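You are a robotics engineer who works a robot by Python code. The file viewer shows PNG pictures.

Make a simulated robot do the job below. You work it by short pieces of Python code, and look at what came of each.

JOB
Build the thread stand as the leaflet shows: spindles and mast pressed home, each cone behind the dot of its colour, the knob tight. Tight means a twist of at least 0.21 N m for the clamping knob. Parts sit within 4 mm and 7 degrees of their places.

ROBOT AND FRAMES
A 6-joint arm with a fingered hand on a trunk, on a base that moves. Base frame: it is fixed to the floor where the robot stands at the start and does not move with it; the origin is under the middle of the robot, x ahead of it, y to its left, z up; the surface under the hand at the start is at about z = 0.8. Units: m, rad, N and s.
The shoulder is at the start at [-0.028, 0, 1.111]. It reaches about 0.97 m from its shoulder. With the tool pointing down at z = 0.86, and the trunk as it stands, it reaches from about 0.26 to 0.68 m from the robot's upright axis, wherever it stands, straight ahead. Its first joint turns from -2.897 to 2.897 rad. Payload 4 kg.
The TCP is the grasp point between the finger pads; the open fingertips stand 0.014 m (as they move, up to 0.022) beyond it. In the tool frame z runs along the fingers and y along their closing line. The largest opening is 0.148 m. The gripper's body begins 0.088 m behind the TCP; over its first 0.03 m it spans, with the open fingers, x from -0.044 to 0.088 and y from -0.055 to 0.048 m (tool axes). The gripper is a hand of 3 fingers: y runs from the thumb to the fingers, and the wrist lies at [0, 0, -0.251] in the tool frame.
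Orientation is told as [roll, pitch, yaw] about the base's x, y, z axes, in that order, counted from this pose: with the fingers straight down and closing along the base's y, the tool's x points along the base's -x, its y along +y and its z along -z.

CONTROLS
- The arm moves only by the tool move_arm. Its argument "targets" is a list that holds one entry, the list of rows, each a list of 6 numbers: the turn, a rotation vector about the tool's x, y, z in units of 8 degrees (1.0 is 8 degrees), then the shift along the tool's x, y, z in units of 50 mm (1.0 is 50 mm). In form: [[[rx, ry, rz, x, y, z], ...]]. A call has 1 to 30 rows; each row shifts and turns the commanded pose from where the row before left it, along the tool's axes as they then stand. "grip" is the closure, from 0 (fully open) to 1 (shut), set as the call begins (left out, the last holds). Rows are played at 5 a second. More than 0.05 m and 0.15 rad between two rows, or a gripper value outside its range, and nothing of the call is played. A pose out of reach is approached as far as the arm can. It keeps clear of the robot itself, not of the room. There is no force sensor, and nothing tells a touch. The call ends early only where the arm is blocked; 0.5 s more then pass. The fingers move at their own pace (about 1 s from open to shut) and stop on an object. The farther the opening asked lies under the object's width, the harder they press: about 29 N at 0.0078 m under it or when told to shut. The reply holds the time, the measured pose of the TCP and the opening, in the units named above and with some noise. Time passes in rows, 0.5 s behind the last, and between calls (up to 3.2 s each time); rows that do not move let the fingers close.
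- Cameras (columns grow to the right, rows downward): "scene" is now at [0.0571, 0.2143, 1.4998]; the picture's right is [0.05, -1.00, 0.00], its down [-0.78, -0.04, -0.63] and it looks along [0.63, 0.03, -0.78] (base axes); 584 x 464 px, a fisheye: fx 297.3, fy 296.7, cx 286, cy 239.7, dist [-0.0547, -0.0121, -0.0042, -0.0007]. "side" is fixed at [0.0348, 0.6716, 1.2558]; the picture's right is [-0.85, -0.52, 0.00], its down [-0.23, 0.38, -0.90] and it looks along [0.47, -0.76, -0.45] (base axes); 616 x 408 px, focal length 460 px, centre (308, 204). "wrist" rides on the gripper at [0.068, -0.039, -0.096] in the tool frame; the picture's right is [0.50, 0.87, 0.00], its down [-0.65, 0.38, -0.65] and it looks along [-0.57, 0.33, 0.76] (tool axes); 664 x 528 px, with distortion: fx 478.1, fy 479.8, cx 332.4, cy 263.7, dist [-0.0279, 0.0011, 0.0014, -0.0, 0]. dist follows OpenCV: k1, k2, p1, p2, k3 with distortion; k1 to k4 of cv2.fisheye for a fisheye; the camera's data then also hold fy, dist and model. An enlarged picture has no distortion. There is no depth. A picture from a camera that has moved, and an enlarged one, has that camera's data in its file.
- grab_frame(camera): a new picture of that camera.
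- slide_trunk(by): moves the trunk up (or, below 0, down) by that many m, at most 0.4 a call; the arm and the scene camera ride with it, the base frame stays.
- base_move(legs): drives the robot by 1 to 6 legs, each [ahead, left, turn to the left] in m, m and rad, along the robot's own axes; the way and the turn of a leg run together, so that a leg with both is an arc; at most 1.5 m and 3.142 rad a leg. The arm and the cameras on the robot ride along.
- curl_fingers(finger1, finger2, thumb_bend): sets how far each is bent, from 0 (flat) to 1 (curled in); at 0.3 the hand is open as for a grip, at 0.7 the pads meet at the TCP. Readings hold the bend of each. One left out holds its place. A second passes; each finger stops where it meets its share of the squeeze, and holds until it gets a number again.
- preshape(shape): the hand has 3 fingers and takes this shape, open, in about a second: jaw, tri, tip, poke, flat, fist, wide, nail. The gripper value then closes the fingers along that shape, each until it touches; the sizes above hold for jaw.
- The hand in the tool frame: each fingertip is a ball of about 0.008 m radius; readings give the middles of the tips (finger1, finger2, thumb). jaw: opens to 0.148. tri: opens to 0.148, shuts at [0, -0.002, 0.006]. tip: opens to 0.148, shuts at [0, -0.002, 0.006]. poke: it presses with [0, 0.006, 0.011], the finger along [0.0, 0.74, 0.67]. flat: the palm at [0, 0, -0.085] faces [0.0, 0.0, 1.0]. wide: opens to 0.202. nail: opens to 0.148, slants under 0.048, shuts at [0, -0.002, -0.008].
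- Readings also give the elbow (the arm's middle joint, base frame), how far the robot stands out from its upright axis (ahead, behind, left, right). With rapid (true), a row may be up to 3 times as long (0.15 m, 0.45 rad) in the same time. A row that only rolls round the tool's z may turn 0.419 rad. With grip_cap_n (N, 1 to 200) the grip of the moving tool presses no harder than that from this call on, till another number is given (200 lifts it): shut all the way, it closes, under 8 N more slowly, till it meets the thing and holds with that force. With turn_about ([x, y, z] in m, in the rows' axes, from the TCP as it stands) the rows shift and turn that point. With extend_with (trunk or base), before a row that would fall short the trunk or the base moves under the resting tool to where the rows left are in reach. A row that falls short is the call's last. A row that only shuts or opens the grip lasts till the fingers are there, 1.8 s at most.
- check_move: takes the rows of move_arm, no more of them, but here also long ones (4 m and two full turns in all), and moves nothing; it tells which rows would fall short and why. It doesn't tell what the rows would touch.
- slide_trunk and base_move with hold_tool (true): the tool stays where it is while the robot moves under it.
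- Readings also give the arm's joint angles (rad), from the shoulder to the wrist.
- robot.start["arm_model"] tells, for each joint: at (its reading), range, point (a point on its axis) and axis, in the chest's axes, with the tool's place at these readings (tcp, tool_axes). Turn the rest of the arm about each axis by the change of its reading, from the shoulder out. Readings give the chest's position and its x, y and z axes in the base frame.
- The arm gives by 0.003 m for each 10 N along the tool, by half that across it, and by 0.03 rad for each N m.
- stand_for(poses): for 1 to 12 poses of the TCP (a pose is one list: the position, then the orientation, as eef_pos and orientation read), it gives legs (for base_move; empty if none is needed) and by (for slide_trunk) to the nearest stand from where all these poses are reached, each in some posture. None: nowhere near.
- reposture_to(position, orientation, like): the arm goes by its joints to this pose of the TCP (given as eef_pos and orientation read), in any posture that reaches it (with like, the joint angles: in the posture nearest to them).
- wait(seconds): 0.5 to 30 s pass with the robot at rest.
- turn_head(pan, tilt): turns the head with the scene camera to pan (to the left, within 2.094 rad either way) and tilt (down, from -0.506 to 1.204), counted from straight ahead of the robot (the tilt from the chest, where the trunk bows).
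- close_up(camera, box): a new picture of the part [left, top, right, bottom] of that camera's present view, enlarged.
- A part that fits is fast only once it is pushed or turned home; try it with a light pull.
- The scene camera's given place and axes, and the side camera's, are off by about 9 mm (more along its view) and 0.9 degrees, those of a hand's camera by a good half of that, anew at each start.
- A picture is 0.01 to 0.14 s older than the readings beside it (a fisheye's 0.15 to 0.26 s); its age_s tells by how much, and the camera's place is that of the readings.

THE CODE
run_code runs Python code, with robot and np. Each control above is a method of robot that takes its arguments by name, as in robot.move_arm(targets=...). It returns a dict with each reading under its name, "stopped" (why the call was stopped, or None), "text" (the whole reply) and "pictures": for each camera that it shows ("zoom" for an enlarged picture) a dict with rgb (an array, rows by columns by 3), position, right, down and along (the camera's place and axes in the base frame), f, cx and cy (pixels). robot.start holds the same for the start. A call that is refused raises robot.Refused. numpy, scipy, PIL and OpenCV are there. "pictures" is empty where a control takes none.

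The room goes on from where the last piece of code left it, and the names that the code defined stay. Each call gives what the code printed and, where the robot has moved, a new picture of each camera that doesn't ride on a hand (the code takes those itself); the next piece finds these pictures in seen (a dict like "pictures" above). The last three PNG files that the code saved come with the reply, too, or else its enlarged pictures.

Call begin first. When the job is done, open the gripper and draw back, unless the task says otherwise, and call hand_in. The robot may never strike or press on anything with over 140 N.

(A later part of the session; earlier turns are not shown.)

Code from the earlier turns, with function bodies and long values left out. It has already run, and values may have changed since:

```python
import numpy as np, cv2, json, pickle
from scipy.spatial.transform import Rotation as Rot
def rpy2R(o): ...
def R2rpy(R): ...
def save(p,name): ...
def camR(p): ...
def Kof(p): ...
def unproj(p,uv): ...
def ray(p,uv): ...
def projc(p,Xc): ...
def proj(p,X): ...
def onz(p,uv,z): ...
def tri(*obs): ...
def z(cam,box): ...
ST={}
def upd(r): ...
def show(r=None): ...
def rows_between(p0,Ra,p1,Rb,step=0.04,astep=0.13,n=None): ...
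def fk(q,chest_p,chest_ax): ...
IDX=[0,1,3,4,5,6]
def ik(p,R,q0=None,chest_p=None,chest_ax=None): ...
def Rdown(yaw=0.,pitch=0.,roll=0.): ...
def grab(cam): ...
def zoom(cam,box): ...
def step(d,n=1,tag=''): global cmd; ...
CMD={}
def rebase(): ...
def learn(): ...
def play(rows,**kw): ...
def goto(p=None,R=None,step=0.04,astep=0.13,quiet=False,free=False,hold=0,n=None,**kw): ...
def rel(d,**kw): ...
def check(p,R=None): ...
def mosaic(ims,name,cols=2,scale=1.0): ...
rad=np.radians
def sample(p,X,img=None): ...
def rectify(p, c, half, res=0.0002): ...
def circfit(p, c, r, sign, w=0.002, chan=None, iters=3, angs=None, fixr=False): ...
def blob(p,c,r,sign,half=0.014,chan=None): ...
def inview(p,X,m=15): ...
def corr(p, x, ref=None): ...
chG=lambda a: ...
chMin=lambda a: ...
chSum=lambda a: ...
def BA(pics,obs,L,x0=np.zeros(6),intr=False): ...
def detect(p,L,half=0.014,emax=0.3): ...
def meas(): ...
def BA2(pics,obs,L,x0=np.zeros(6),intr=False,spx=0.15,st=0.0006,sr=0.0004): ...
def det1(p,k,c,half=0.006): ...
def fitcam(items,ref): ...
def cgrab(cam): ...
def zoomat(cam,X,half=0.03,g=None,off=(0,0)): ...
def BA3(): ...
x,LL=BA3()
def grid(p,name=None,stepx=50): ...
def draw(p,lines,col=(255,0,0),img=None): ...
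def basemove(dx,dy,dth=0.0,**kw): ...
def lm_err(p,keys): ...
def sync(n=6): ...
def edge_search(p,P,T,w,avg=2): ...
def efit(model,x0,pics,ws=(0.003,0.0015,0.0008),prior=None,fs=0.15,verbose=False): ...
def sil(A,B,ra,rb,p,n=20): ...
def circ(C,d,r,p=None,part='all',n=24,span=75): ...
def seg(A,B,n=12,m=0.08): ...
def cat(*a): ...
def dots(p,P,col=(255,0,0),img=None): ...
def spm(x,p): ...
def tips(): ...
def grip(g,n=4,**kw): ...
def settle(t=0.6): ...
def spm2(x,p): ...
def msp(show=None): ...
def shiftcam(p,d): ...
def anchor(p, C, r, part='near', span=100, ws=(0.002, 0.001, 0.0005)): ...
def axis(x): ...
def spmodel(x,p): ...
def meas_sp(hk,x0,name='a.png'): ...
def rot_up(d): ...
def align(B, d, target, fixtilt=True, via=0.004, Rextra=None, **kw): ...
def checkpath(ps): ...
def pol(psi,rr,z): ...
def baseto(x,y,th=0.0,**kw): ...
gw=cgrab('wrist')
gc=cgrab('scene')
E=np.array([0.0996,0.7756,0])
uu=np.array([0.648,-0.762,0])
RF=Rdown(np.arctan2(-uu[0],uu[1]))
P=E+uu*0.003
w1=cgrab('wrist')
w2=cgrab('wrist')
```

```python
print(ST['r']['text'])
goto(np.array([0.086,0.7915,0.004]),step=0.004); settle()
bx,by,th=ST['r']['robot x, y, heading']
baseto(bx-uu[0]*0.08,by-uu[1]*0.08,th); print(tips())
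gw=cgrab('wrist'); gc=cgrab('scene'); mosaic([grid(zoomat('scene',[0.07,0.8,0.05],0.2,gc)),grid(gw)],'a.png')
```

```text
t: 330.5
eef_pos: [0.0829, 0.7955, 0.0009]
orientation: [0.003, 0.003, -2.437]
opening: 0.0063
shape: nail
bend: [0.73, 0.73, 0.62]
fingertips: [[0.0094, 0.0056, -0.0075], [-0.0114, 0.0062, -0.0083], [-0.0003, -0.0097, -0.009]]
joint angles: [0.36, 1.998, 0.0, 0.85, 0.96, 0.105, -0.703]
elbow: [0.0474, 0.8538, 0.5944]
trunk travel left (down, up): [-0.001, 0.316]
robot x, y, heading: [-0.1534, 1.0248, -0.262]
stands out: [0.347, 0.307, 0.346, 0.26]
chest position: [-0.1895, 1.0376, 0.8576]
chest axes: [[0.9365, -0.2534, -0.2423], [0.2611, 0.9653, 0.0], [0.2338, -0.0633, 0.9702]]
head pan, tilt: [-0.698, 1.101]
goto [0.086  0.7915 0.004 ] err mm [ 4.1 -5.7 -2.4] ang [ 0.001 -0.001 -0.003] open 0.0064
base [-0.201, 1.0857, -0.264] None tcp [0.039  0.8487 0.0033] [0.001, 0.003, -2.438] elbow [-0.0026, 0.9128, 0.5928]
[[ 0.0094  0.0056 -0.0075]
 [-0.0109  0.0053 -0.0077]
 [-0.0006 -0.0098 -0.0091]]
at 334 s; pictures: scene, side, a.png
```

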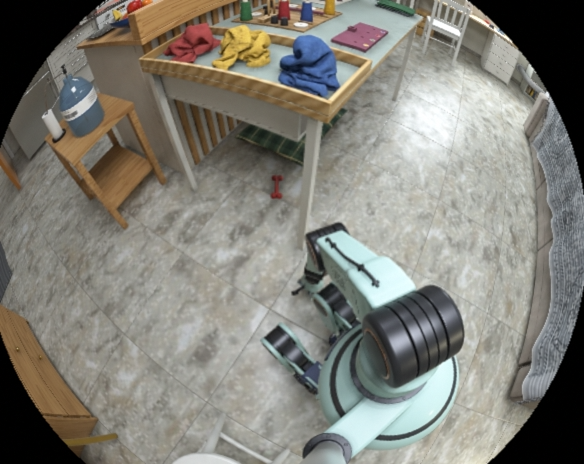

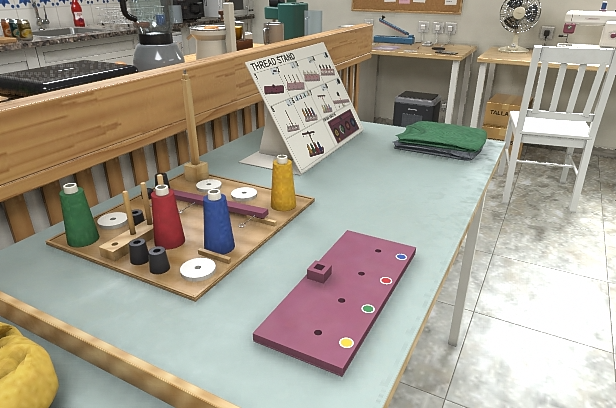

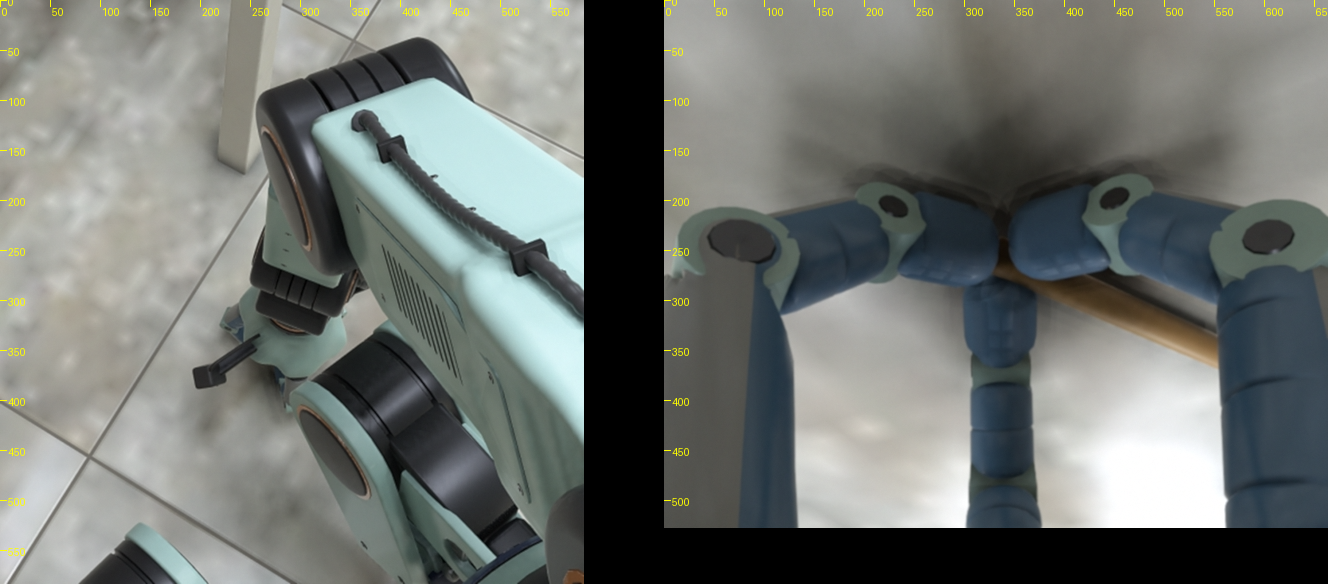

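```python
def play(rows,**kw):
    r=None
    for i in range(0,len(rows),30):
        ch=rows[i:i+30]
        r=upd(robot.move_arm(targets=[ch],**kw))
        for row in ch:
            CMD['p']=CMD['p']+CMD['R']@(np.array(row[3:])*0.05)
            CMD['R']=CMD['R']@Rot.from_rotvec(np.array(row[:3])*np.radians(8)).as_matrix()
        extra=[l for l in r['text'].split('\n') if l.split(':')[0] not in r and not l.startswith('joints allow')]
        extra+=['%s: %s'%(k,r[k]) for k in r if k not in KEYS0 and not k.startswith('joints allow')]
        if extra: print('NOTE',extra)
        if r['stopped'] or any('short' in l for l in extra):
            print('STOPPED',r['stopped']); r['stopped']=r['stopped'] or 'short'; rebase(); break
    return r
KEYS0=set(robot.start.keys())
rel([0,0,-0.0025],step=0.003); settle()
grip(0.9,4); grip(0.78,4)
rel([0,0,0.04],step=0.008)
RG=Rdown(np.arctan2(uu[1],uu[0])); Pm=np.array([0.036,0.852,0])+uu*0.04
print(checkpath([(Pm+[0,0,0.04],RG),(Pm,RG)]))
gw=cgrab('wrist'); grid(gw,'a.png')
```

```text
goto [0.039  0.8487 0.0008] err mm [-0.1 -0.3 -1.3] ang [0. 0. 0.] open 0.0067
grip 0.9 open 0.0143 bend [0.71, 0.71, 0.6] tips [[0.0128, 0.0078, -0.0082], [-0.0139, 0.0081, -0.0082], [-0.0001, -0.015, -0.0079]]
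grip 0.78 open 0.0307 bend [0.66, 0.66, 0.54] tips [[0.0217, 0.0121, -0.0079], [-0.0213, 0.0119, -0.008], [0.0002, -0.0247, -0.0082]]
goto [0.039  0.8487 0.0408] err mm [ 0.1 -0.1 -0.6] ang [0.002 0.001 0.   ] open 0.0307
('every row is in reach', 5)
at 339 s; pictures: scene, side, a.png
```

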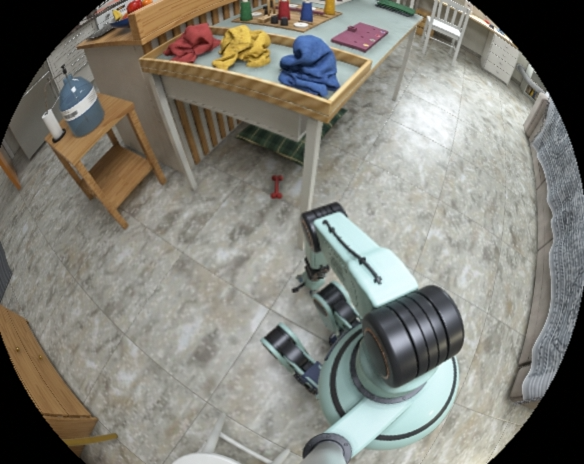

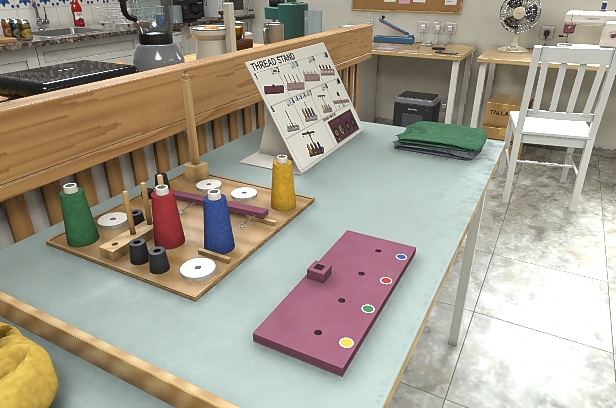

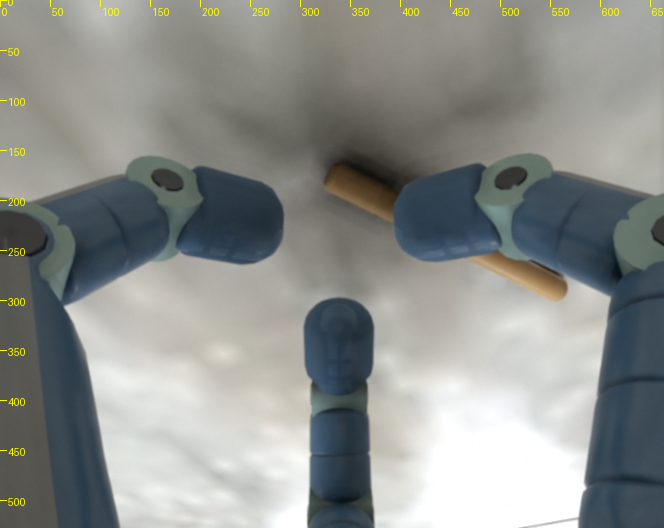

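```python
E1=onz(gw,(329,174),0.005); E2=onz(gw,(564,290),0.005); print(E1,E2,np.linalg.norm(E2-E1))
uu=(E2-E1)/np.linalg.norm(E2-E1); RG=Rdown(np.arctan2(uu[1],uu[0])); Pm=E1*[1,1,0]+uu*0.038+RG[:,1]*0.0055
print(checkpath([(Pm+[0,0,0.04],RG),(Pm,RG)]))
goto(Pm+[0,0,0.04],RG,step=0.01); goto(Pm+[0,0,0.018],step=0.006); settle(); w1=cgrab('wrist')
T=lambda L: ST['p']+np.array(L)@ST['R'].T
goto(Pm+[0,0,0.0],step=0.004); settle(); show(); print(tips(),ST['r']['joint angles']); w2=cgrab('wrist')
mosaic([draw(w1,[[E1,E2]]),draw(w2,[[E1,E2]])],'a.png')
```

```text
[0.0371 0.8506 0.005 ] [0.1059 0.77   0.005 ] 0.10595432210020386
('every row is in reach', 5)
goto [0.066  0.8253 0.04  ] err mm [ 0.3 -0.9 -1.3] ang [-0.001  0.003  0.002] open 0.0307
goto [0.066  0.8253 0.018 ] err mm [-1.5 -0.2 -0.3] ang [-0.     0.004 -0.003] open 0.0307
NOTE ['out of reach, approached as far as the arm can: row 5 (row 5: joint 2 at its end (1 is at the shoulder); short by 0.004 m and 0.0 rad)']
STOPPED None
goto [0.066  0.8253 0.    ] err mm [-0.2 -0.3  1.9] ang [-0.     0.004 -0.003] open 0.0307
t 345.8 pos [0.0658, 0.8249, 0.002] rpy [-0.003, 0.002, -0.867] open 0.0307 bend [0.66, 0.66, 0.54] stop None
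[[ 0.0217  0.0121 -0.0079]
 [-0.0213  0.0119 -0.008 ]
 [ 0.0002 -0.0247 -0.0082]] [0.37, 2.063, 0.0, 0.595, 0.326, 0.269, -1.644]
at 346 s; pictures: scene, side, a.png
```

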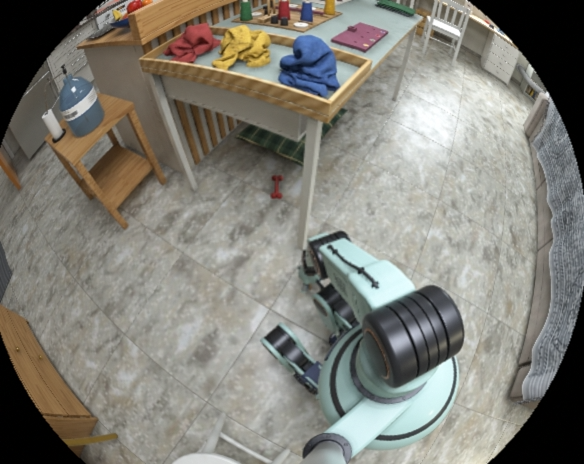

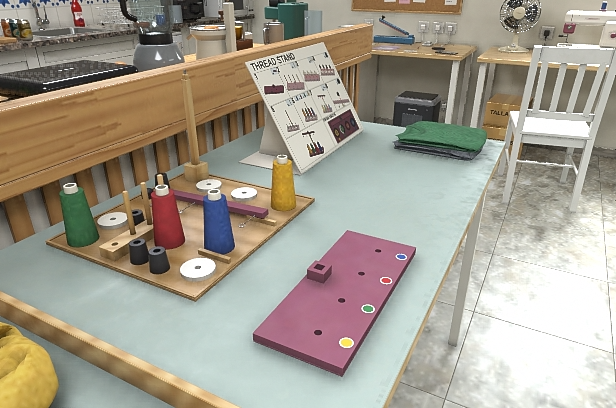

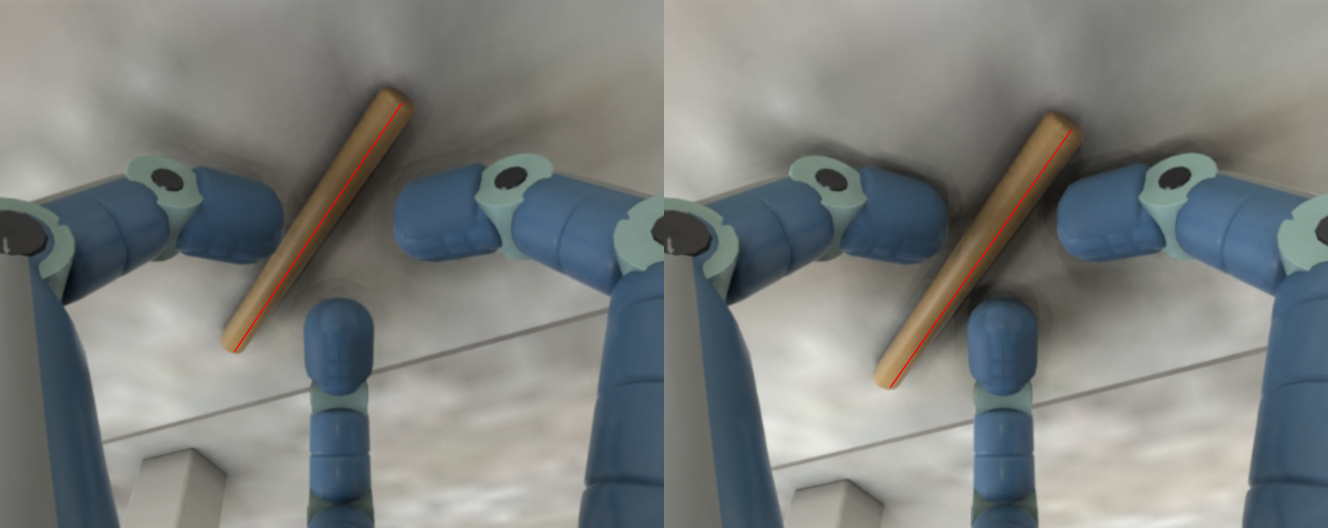

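```python
rel([0,0,0.025],step=0.008)
bx,by,th=ST['r']['robot x, y, heading']
baseto(bx+0.707*0.025,by-0.707*0.025,th); sync(4)
goto(Pm+[0,0,0.025],RG,step=0.01); settle()
gw=cgrab('wrist')
def rodm(x,p): return sil([x[0],x[1],0.005]+uu*0.004,[x[2],x[3],0.005]-uu*0.004,0.00495,0.00495,p,24)
x,info=efit(rodm,[E1[0],E1[1],E2[0],E2[1]],[gw],prior=lambda v:[(v[:2]-E1[:2])@uu[:2]*1000,(v[2:]-E2[:2])@uu[:2]*1000]); print(x,info)
E1=np.r_[x[:2],0.005]; E2=np.r_[x[2:],0.005]; uu=(E2-E1)/np.linalg.norm(E2-E1); RG=Rdown(np.arctan2(uu[1],uu[0])); Pm=E1*[1,1,0]+uu*0.038+RG[:,1]*0.0055
goto(Pm+[0,0,0.015],RG,step=0.006); goto(Pm+[0,0,-0.0005],step=0.004); settle(); show(); print(tips(),ST['r']['joint angles']); w2=cgrab('wrist')
mosaic([dots(gw,rodm(x,gw)[0]),draw(w2,[[E1,E2]])],'a.png')
```

```text
goto [0.0658 0.825  0.0269] err mm [-0.9  0.5  1.3] ang [-0.002 -0.001 -0.   ] open 0.0307
base [-0.1811, 1.0687, -0.261] None tcp [0.0834 0.8062 0.0265] [-0.003, 0.002, -0.867] elbow [0.0286, 0.8824, 0.6127]
sync mm [-1.   1.   0.2] sd [0.6 0.2 0.4] rot [-0.0021  0.0009  0.002 ]
goto [0.066  0.8253 0.025 ] err mm [ 0.4 -0.4 -1. ] ang [ 0.001 -0.002 -0.001] open 0.0307
[0.0366 0.8501 0.1045 0.7688] [(45, 48, 0.96)]
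goto [0.0651 0.8245 0.015 ] err mm [ 0.5 -0.9 -0.6] ang [ 0.001 -0.004 -0.002] open 0.0307
goto [ 0.0651  0.8245 -0.0005] err mm [2.  1.4 0.7] ang [ 0.003 -0.005  0.001] open 0.0308
t 355.6 pos [0.0671, 0.8258, 0.0002] rpy [0.006, -0.001, -0.876] open 0.0308 bend [0.66, 0.66, 0.54] stop None
[[ 0.0217  0.0121 -0.0079]
 [-0.0213  0.0119 -0.008 ]
 [ 0.0002 -0.0247 -0.0082]] [0.363, 2.025, 0.0, 0.744, 0.576, 0.168, -1.881]
at 356 s; pictures: scene, side, a.png
```

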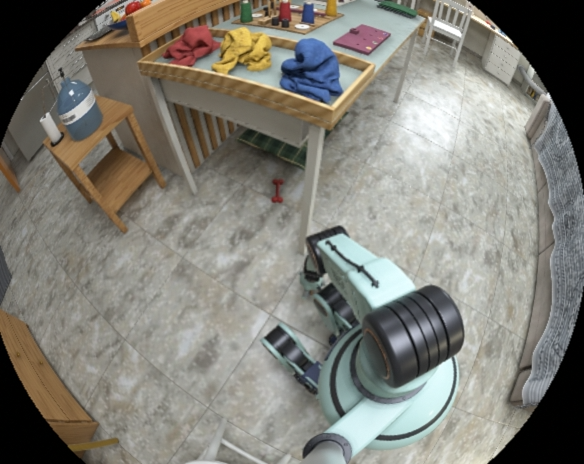

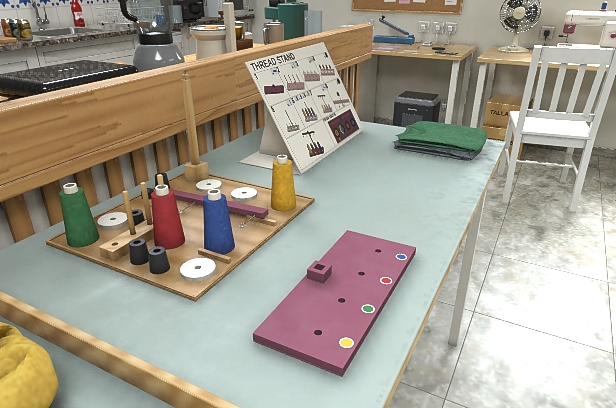

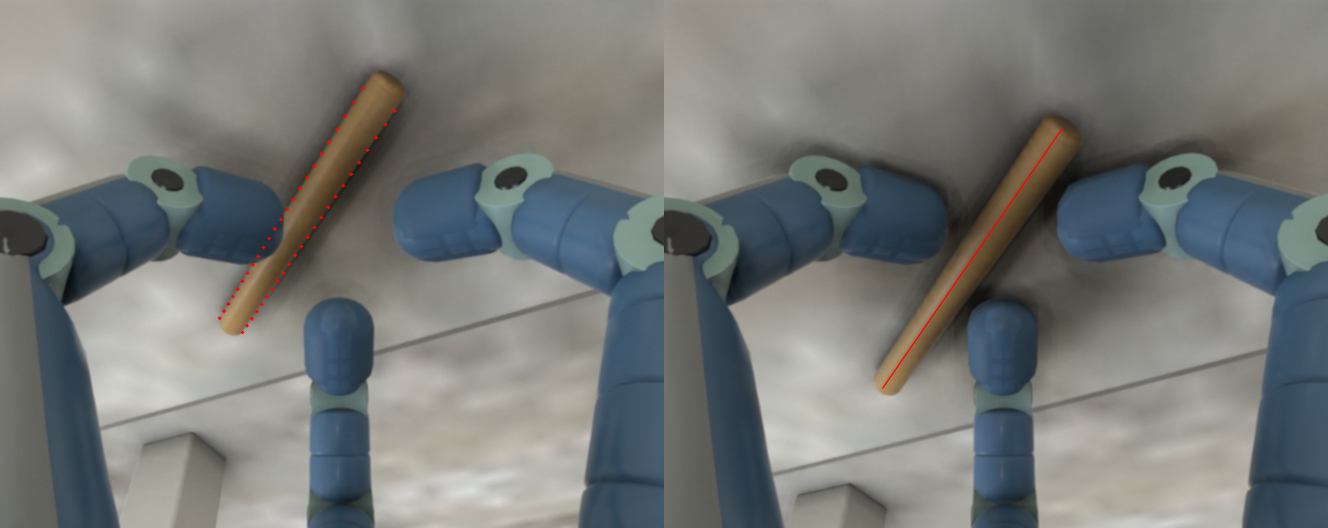

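```python
grip(1.0,9,grip_cap_n=5); w1=cgrab('wrist')
rel([0,0,0.032],step=0.008); settle(); print(tips()); w2=cgrab('wrist')
settle(5); print(tips()); w3=cgrab('wrist')
mosaic([w1,w2,w3],'a.png')
```

```text
grip 1.0 open 0.0071 bend [0.74, 0.74, 0.59] tips [[0.0073, 0.0052, -0.0086], [-0.0066, 0.0039, -0.0076], [0.0001, -0.0157, -0.0083]]
goto [0.0651 0.8245 0.0315] err mm [ 1.6  0.1 -1.2] ang [ 0.002 -0.005 -0.001] open 0.0068
[[ 0.0073  0.0052 -0.0086]
 [-0.0066  0.0039 -0.0076]
 [ 0.0001 -0.0157 -0.0083]]
[[ 0.0073  0.0052 -0.0086]
 [-0.0066  0.0039 -0.0076]
 [ 0.0001 -0.0157 -0.0083]]
at 365 s; pictures: scene, side, a.png
```

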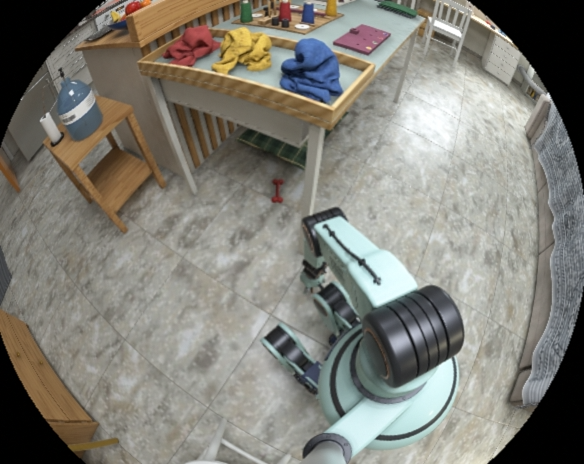

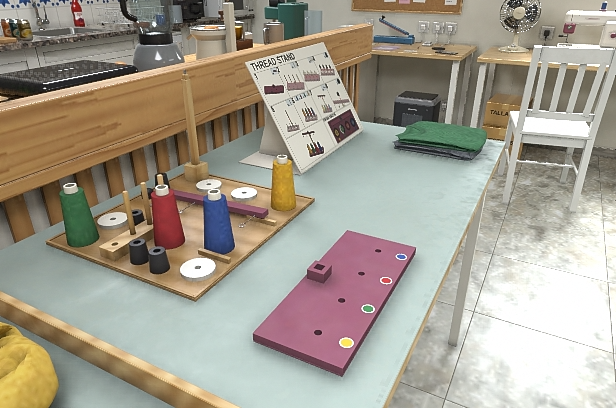

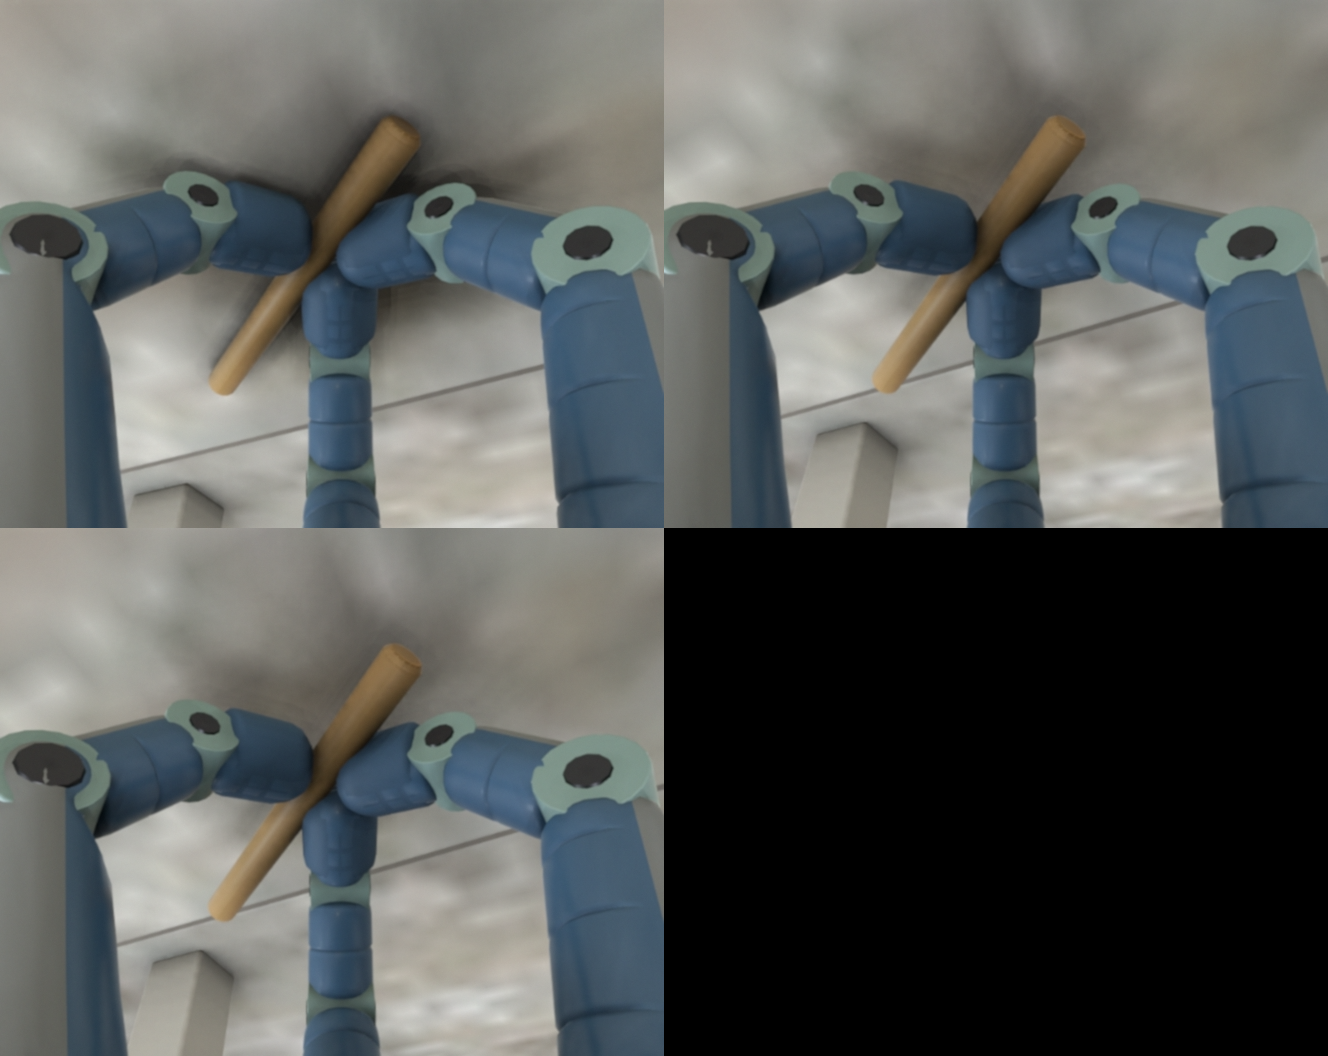

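```python
rel([0,0,0.02],step=0.008)
baseto(-0.42,1.03,rad(-15)); baseto(-0.42,0.8,0.0)
sh=fk(ST['r']['joint angles'],ST['r']['chest position'],ST['r']['chest axes'])[2][1]
Rc=Rdown(rad(-35))
ps=[(pol(-30,0.37,0.10),Rc),(pol(-30,0.42,0.25),Rc),(pol(-25,0.41,0.6),Rc),(pol(-12,0.37,0.8),Rc),(pol(-5,0.36,0.88),Rc)]
print(checkpath(ps))
if checkpath(ps)[0].startswith('every'):
    for p,R in ps:
        r=goto(p,R,step=0.02,astep=0.08); print(r['joint angles'],r['fingertips'])
        if r['stopped']: break
save(cgrab('wrist'),'a.png')
```

```text
goto [0.0651 0.8245 0.0515] err mm [ 0.5 -1.6 -0.3] ang [ 0.004 -0.005 -0.001] open 0.0068
base [-0.4206, 1.0314, -0.266] None tcp [-0.1724  0.7842  0.0504] [0.005, -0.001, -0.876] elbow [-0.1882, 0.8345, 0.6457]
base [-0.4178, 0.7994, -0.009] None tcp [-0.1161  0.6257  0.0498] [0.004, 0.0, -0.618] elbow [-0.145, 0.6693, 0.6455]
('would fall short: row 2 (row 2: joint 6 at its end (1 is at the shoulder); short by 0.078 m and 0.017 rad; another posture of the arm reaches the last pose; with extend_with the robot looks for a place from which the rows are in reach)', 9)
at 372 s; pictures: scene, side, a.png
```

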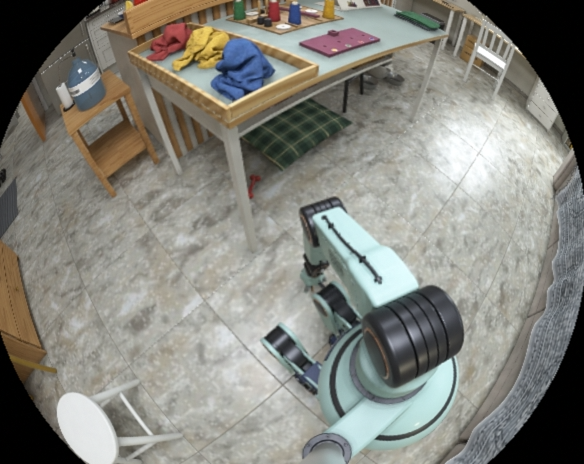

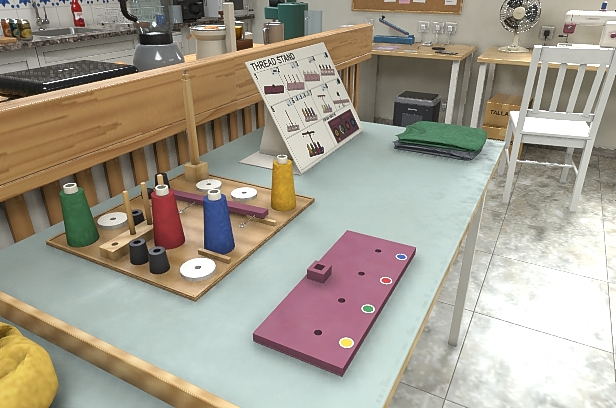

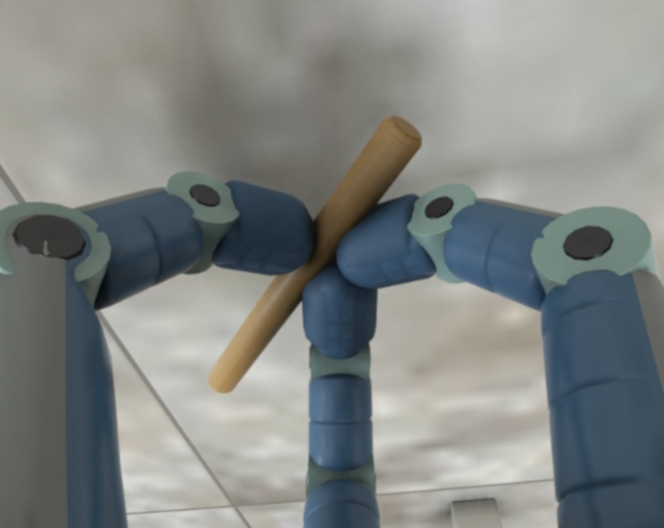

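```python
def simpath(ps,q=None,verbose=True):
    q=np.array(ST['r']['joint angles']) if q is None else q; p,R=CMD['p'],CMD['R']; out=[]
    for p1,R1 in ps:
        p1=np.array(p1,float); rv=Rot.from_matrix(R.T@R1).as_rotvec(); n=int(max(2,np.linalg.norm(p1-p)/0.03,np.linalg.norm(rv)/0.1)); Q=[]; em=0
        for i in range(1,n+1):
            q,e=ik(p+(p1-p)*i/n,R@Rot.from_rotvec(rv*i/n).as_matrix(),q); Q.append(q); em=max(em,e)
        Q=np.array(Q); p,R=p1,R1
        if verbose: print(np.round(p1,3),'q',np.round(q[IDX],2),'min',np.round(Q.min(0)[IDX],2),'max',np.round(Q.max(0)[IDX],2),'err',round(em,4))
    return q
ps=[(pol(-28,0.39,0.06),Rc),(pol(-27,0.43,0.12),Rc),(pol(-25,0.46,0.25),Rc),(pol(-25,0.44,0.6),Rc),(pol(-12,0.38,0.8),Rc),(pol(-5,0.36,0.88),Rc)]
simpath(ps); print(checkpath(ps))
if checkpath(ps)[0].startswith('every'):
    for p,R in ps:
        r=goto(p,R,step=0.02,astep=0.08); print(r['joint angles'],r['fingertips'])
        if r['stopped']: break
save(cgrab('wrist'),'a.png')
```

```text
[-0.085  0.617  0.06 ] q [ 0.37  1.8   1.02  0.78  0.13 -2.1 ] min [ 0.37  1.8   1.02  0.78  0.1  -2.41] max [ 0.37  1.81  1.05  1.09  0.13 -2.1 ] err 0.0
[-0.046  0.605  0.12 ] q [ 0.37  1.63  1.16  0.63  0.15 -1.96] min [ 0.37  1.63  1.1   0.63  0.13 -2.05] max [ 0.37  1.71  1.16  0.72  0.15 -1.96] err 0.0
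[-0.013  0.606  0.25 ] q [ 0.37  1.28  1.51  0.59  0.16 -1.92] min [ 0.37  1.28  1.27  0.59  0.14 -2.02] max [ 0.37  1.54  1.51  0.69  0.16 -1.92] err 0.0
[-0.031  0.615  0.6  ] q [ 0.44  0.38  2.05  0.22  0.5  -1.59] min [ 0.38  0.38  1.6   0.22  0.15 -1.94] max [ 0.44  1.19  2.05  0.62  0.5  -1.59] err 0.0
[-0.058  0.721  0.8  ] q [ 0.24 -0.14  2.08  0.07  0.96 -1.24] min [ 0.24 -0.14  2.08  0.07  0.55 -1.54] max [ 0.42  0.3   2.12  0.19  0.96 -1.24] err 0.0
[-0.071  0.769  0.88 ] q [ 0.1  -0.28  1.99  0.03  1.18 -1.08] min [ 0.1  -0.28  1.99  0.03  1.03 -1.19] max [ 0.2  -0.19  2.06  0.06  1.18 -1.08] err 0.0
('every row is in reach', 10)
goto [-0.0851  0.6174  0.06  ] err mm [ 1.3 -0.6  0.8] ang [-0.002 -0.001  0.003] open 0.0068
[0.367, 1.803, 0.0, 1.023, 0.777, 0.12, -2.1] [[0.0073, 0.0052, -0.0086], [-0.0066, 0.0039, -0.0076], [0.0001, -0.0157, -0.0083]]
goto [-0.0464  0.6053  0.12  ] err mm [0.7 0.8 0. ] ang [-0.003 -0.002  0.003] open 0.0068
[0.372, 1.63, 0.0, 1.166, 0.637, 0.143, -1.963] [[0.0073, 0.0052, -0.0086], [-0.0066, 0.0039, -0.0076], [0.0001, -0.0157, -0.0083]]
goto [-0.0126  0.6061  0.25  ] err mm [1.2 0.6 2.4] ang [-0.003 -0.002  0.003] open 0.0068
[0.368, 1.271, 0.0, 1.515, 0.597, 0.15, -1.92] [[0.0073, 0.0052, -0.0086], [-0.0066, 0.0039, -0.0076], [0.0001, -0.0157, -0.0083]]
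goto [-0.0307  0.6145  0.6   ] err mm [1.2 0.5 1. ] ang [-0.     0.001  0.001] open 0.0068
[0.436, 0.38, 0.0, 2.046, 0.213, 0.506, -1.581] [[0.0073, 0.0052, -0.0086], [-0.0066, 0.0039, -0.0076], [0.0001, -0.0157, -0.0083]]
goto [-0.0578  0.7215  0.8   ] err mm [ 1.  -0.2  1.3] ang [-0.002  0.003  0.001] open 0.0068
[0.237, -0.138, 0.0, 2.08, 0.068, 0.963, -1.239] [[0.0073, 0.0052, -0.0086], [-0.0066, 0.0039, -0.0076], [0.0001, -0.0157, -0.0083]]
goto [-0.0709  0.7691  0.88  ] err mm [-0.   0.2  0.9] ang [-0.003  0.001  0.001] open 0.0068
[0.099, -0.279, 0.0, 1.991, 0.024, 1.187, -1.075] [[0.0073, 0.0052, -0.0086], [-0.0066, 0.0039, -0.0076], [0.0001, -0.0157, -0.0083]]
at 384 s; pictures: scene, side, a.png
```

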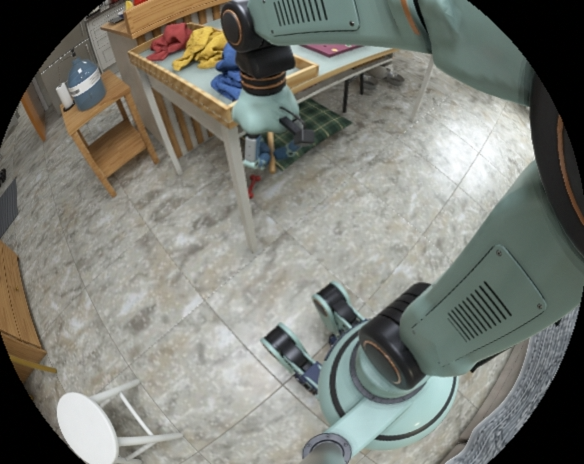

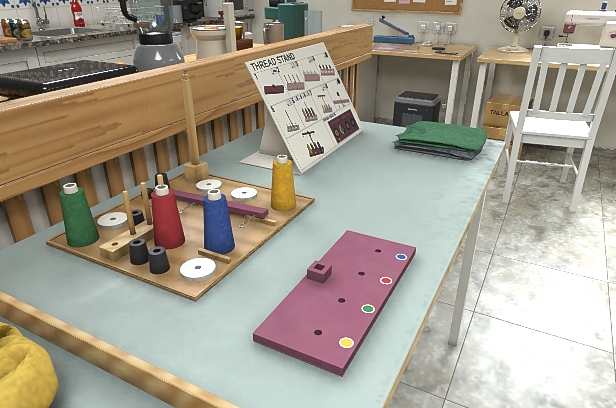

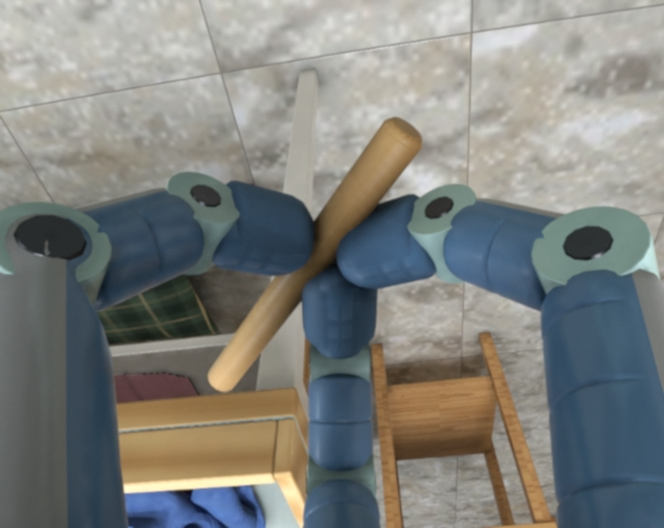

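```python
r=upd(robot.slide_trunk(by=0.22)); settle(); rebase(); show()
baseto(-0.42,0.2); baseto(-0.25,0.2); upd(robot.turn_head(pan=-0.15,tilt=0.85))
def Rside(az):  # tool level, pointing to azimuth az, tool x up
    zt=np.array([np.cos(az),np.sin(az),0]); xt=np.array([0,0,1.]); return np.c_[xt,np.cross(zt,xt),zt]
A=rad(50); Rd=Rdown(A-np.pi)
print(CMD['p'],tips())
ps=[([0.25,0.17,1.05],Rdown(rad(-80))),([0.27,0.17,1.02],Rd),([0.282,0.255,1.0],Rside(A)),([0.282,0.255,0.87],Rside(A))]
simpath(ps); print(checkpath(ps))
```

```text
t 388.0 pos [-0.0698, 0.7688, 1.1008] rpy [-0.001, 0.003, -0.61] open 0.0068 bend [0.74, 0.74, 0.59] stop None
base [-0.4195, 0.2063, -0.01] None tcp [-0.0751  0.1736  1.1005] [-0.001, 0.005, -0.614] elbow [-0.4078, 0.2074, 1.4378]
base [-0.248, 0.1974, -0.016] None tcp [0.098  0.1666 1.1012] [-0.001, 0.005, -0.614] elbow [-0.2339, 0.1995, 1.4379]
[0.098  0.1666 1.1012] [[ 0.0073  0.0052 -0.0086]
 [-0.0066  0.0039 -0.0076]
 [ 0.0001 -0.0157 -0.0083]]
[0.25 0.17 1.05] q [ 0.04  0.29  1.47  0.01  1.21 -0.23] min [ 0.04 -0.08  1.47  0.01  1.19 -0.94] max [ 0.07  0.29  1.86  0.02  1.21 -0.23] err 0.0
[0.27 0.17 1.02] q [0.04 0.36 1.44 0.01 1.17 0.64] min [ 0.04  0.29  1.44  0.01  1.17 -0.12] max [0.04 0.36 1.47 0.01 1.21 0.64] err 0.0
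[0.282 0.255 1.   ] q [ 0.3   0.58  2.07  1.95  1.5  -1.25] min [ 0.07  0.23  1.51  0.11  0.81 -1.25] max [0.33 0.58 2.08 1.95 1.5  0.57] err 0.0
[0.282 0.255 0.87 ] q [ 0.29  0.92  1.94  1.97  1.57 -1.44] min [ 0.29  0.67  1.94  1.96  1.52 -1.44] max [ 0.3   0.92  2.05  1.97  1.57 -1.31] err 0.0
('every row is in reach', 11)
at 398 s; pictures: scene, side
```

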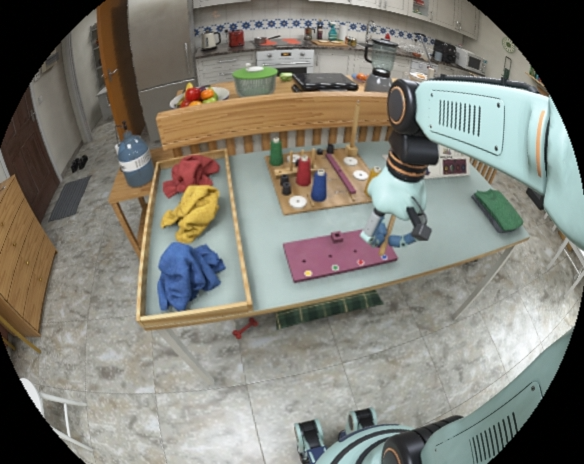

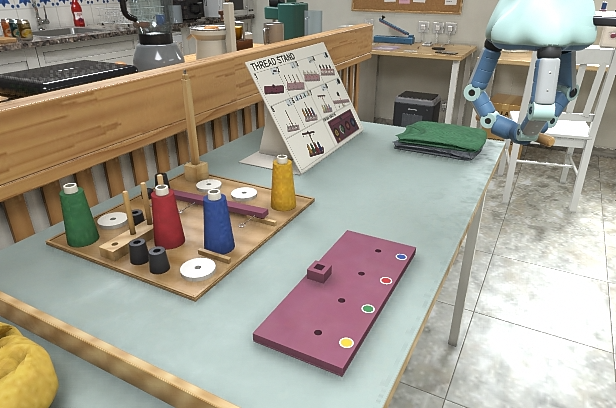

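```python
sync(4)
C=LL['h0']; RS=Rside(A); off=RS@np.array([-0.068,-0.006,-0.005])
for p,R in ps[:3]: goto(p,R,step=0.02,astep=0.08)
goto(C+[0,0,0.025]-off,RS,step=0.015); settle(); print(tips())
pics=[zoomat('side',C+[0,0,0.05],0.08), cgrab('wrist'),zoomat('scene',C+[0,0,0.05],0.07)]
mosaic([grid(p) for p in pics],'a.png')
```

```text
sync mm [-1.3 -0.4  0. ] sd [0.1 1.  0.5] rot [0. 0. 0.]
goto [0.25 0.17 1.05] err mm [-1.  -0.9 -1.1] ang [ 0.002 -0.006  0.   ] open 0.0068
goto [0.27 0.17 1.02] err mm [ 1.5 -1.2 -0.8] ang [-0.001  0.001 -0.005] open 0.0068
goto [0.282 0.255 1.   ] err mm [ 0.5 -1.   0. ] ang [-0.002 -0.003 -0.005] open 0.0067
goto [0.29   0.2548 0.9099] err mm [-1.  -0.3  0.1] ang [ 0.001 -0.001 -0.006] open 0.0067
[[ 0.0073  0.0052 -0.0086]
 [-0.0066  0.0039 -0.0076]
 [ 0.0001 -0.0157 -0.0083]]
at 413 s; pictures: scene, side, a.png
```

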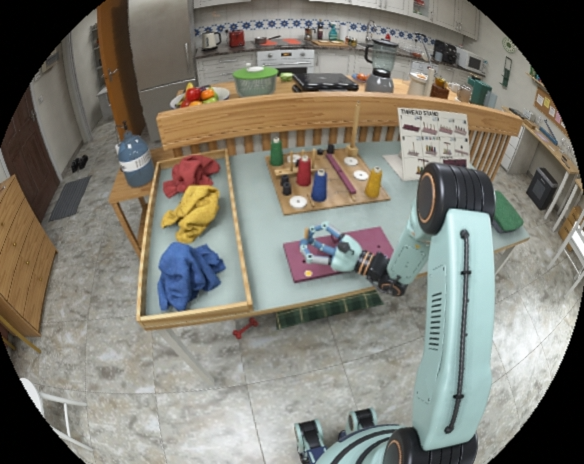

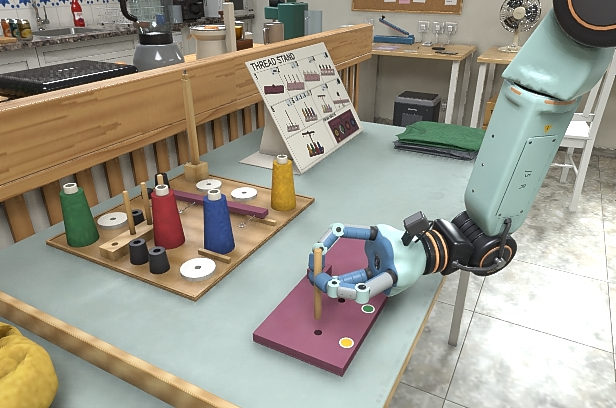

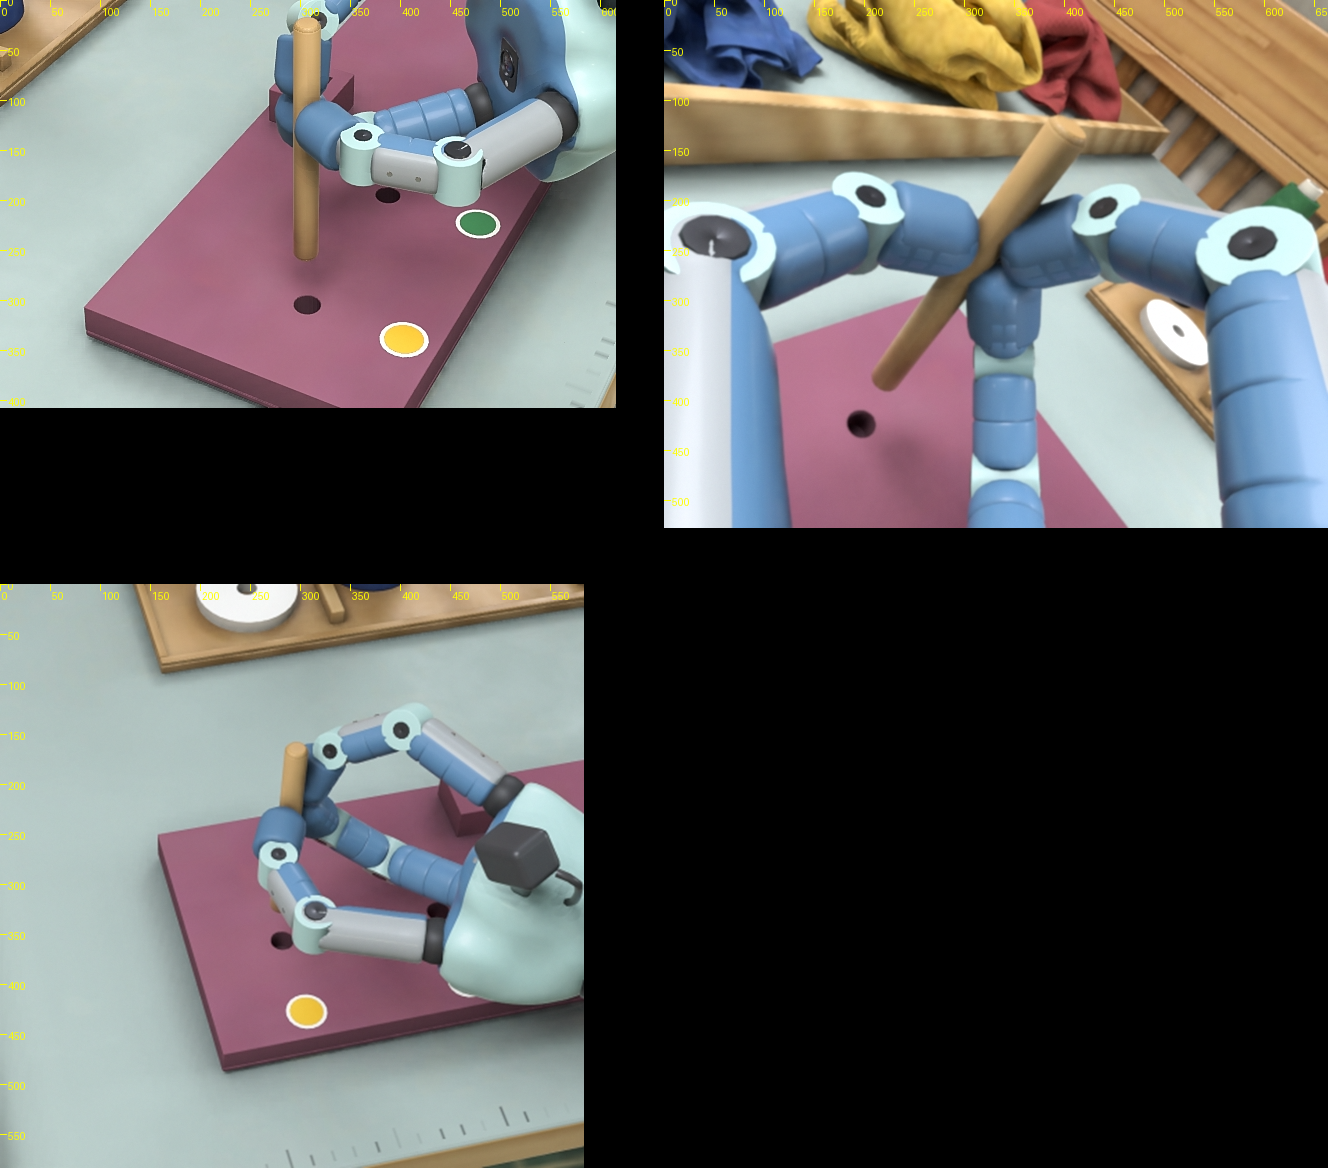

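```python
def meas_sp(hk,x0,name='a.png'):
    C=LL[hk]; pics=[zoomat('side',C+[0,0,0.03],0.03), zoomat('wrist',C+[0,0,0.025],0.03)]
    out=[]; infs=[]
    for p in pics:
        q,sh_,inf=anchor(p,C,0.00535); out.append(q); infs.append((sh_.tolist(),inf[2]))
    x,info=efit(spmodel,x0,out,ws=(0.004,0.002,0.001,0.0005),fs=0.08)
    good=all(i[0]>25 and i[2]>0.6 for i in info) and all(i[1]>0.7 for i in infs)
    print('bottom-hole mm',np.round((x[:3]-C)*1000,2),'tilt deg',np.round(np.degrees(x[3:5]),2),info,'anchor',infs,'GOOD' if good else 'BAD')
    mosaic([dots(p,np.r_[spmodel(x,p)[0],circ(C,[0,0,1],0.00535,p,'near',14,100)[0]]) for p in out],name)
    return x,good
x,ok=meas_sp('h0',[C[0],C[1],C[2]+0.025,0,0],'b.png')
if ok:
    align(*axis(x),C+[0,0,0.004])
    x,ok=meas_sp('h0',[C[0],C[1],C[2]+0.004,0,0])
```

```text
bottom-hole mm [-0.47  2.35 27.52] tilt deg [ 0.33 -1.16] [(50, 50, 0.86), (40, 50, 1.0)] anchor [([-0.05, 0.13], 1.0), ([-0.3, 1.08], 1.0)] GOOD
bottom-hole mm [-0.09  0.61  3.98] tilt deg [-0.01 -0.15] [(49, 50, 0.76), (49, 50, 0.63)] anchor [([-0.05, 0.11], 1.0), ([0.03, 0.48], 1.0)] GOOD
at 415 s; pictures: scene, side, b.png, a.png
```

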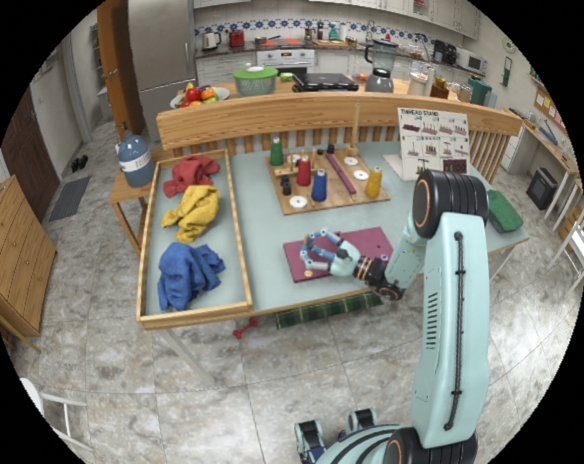

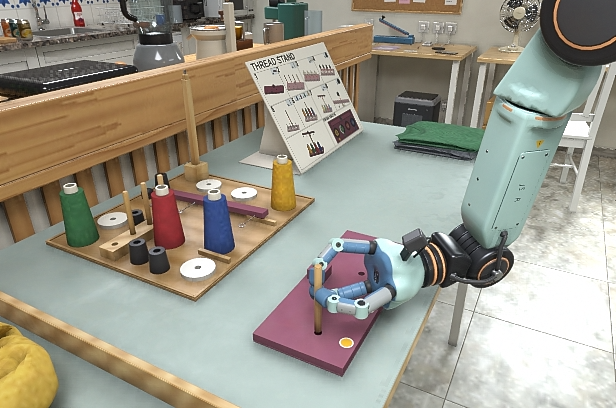

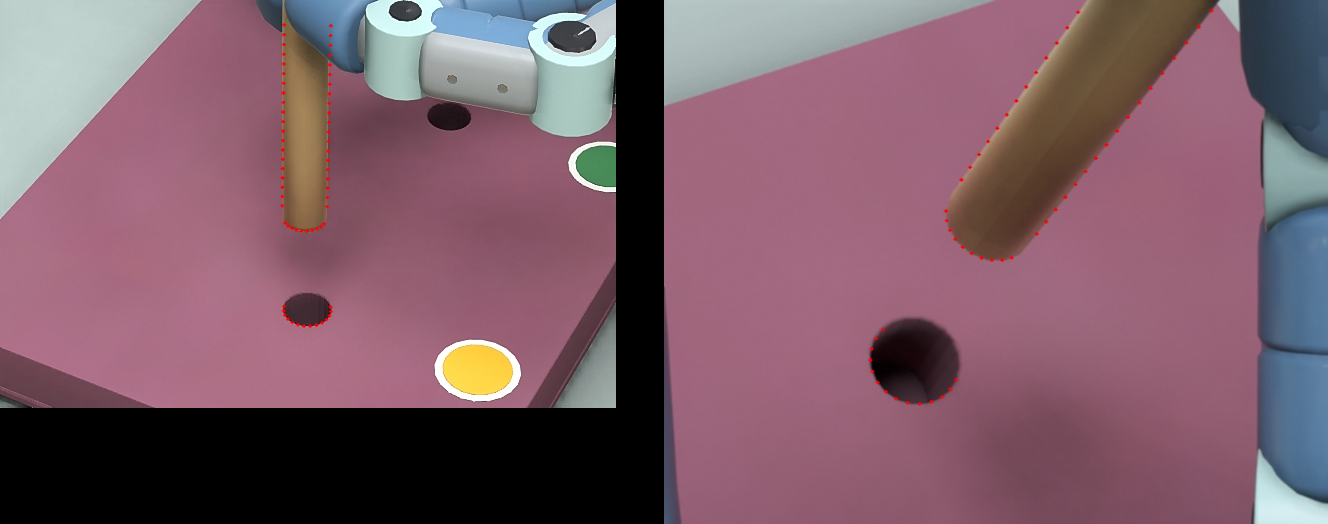

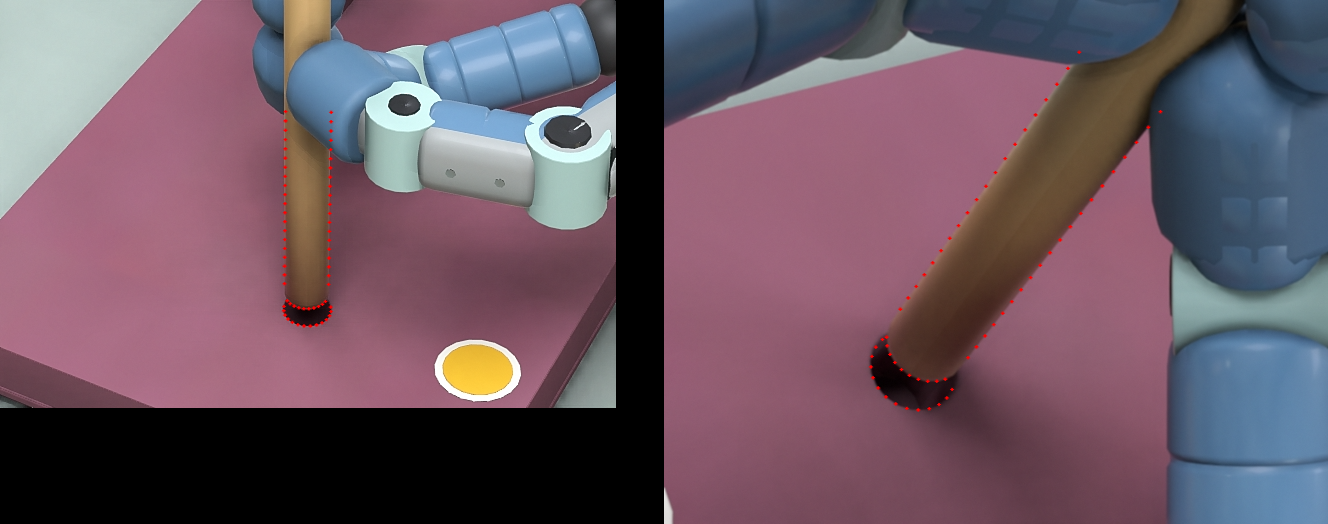

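```python
B,d=axis(x)
gs=cgrab('side'); gw=cgrab('wrist')
def crop(p,X,h=60,s=3):
    u=np.round(proj(p,X)[0]).astype(int); im=cv2.copyMakeBorder(p['rgb'],h,h,h,h,cv2.BORDER_CONSTANT)[u[1]:u[1]+2*h,u[0]:u[0]+2*h]
    return cv2.resize(im,None,fx=s,fy=s,interpolation=cv2.INTER_CUBIC)
a1=zoomat('side',B+d*0.1,0.01,gs); a2=zoomat('side',B+d*0.005,0.01,gs); a3=zoomat('side',[0.6995,0.2155,0.905],0.01,gs)
w1=zoomat('wrist',B+d*0.095,0.012,gw); w2=zoomat('wrist',B+d*0.008,0.012,gw)
mosaic([crop(a1,B+d*0.097),crop(a2,B+d*0.008),crop(a3,[0.6995,0.2155,0.903]),crop(w1,B+d*0.097,180,1),crop(w2,B+d*0.008,180,1)],'a.png',cols=3)
```

```text
at 415 s; pictures: a.png
```

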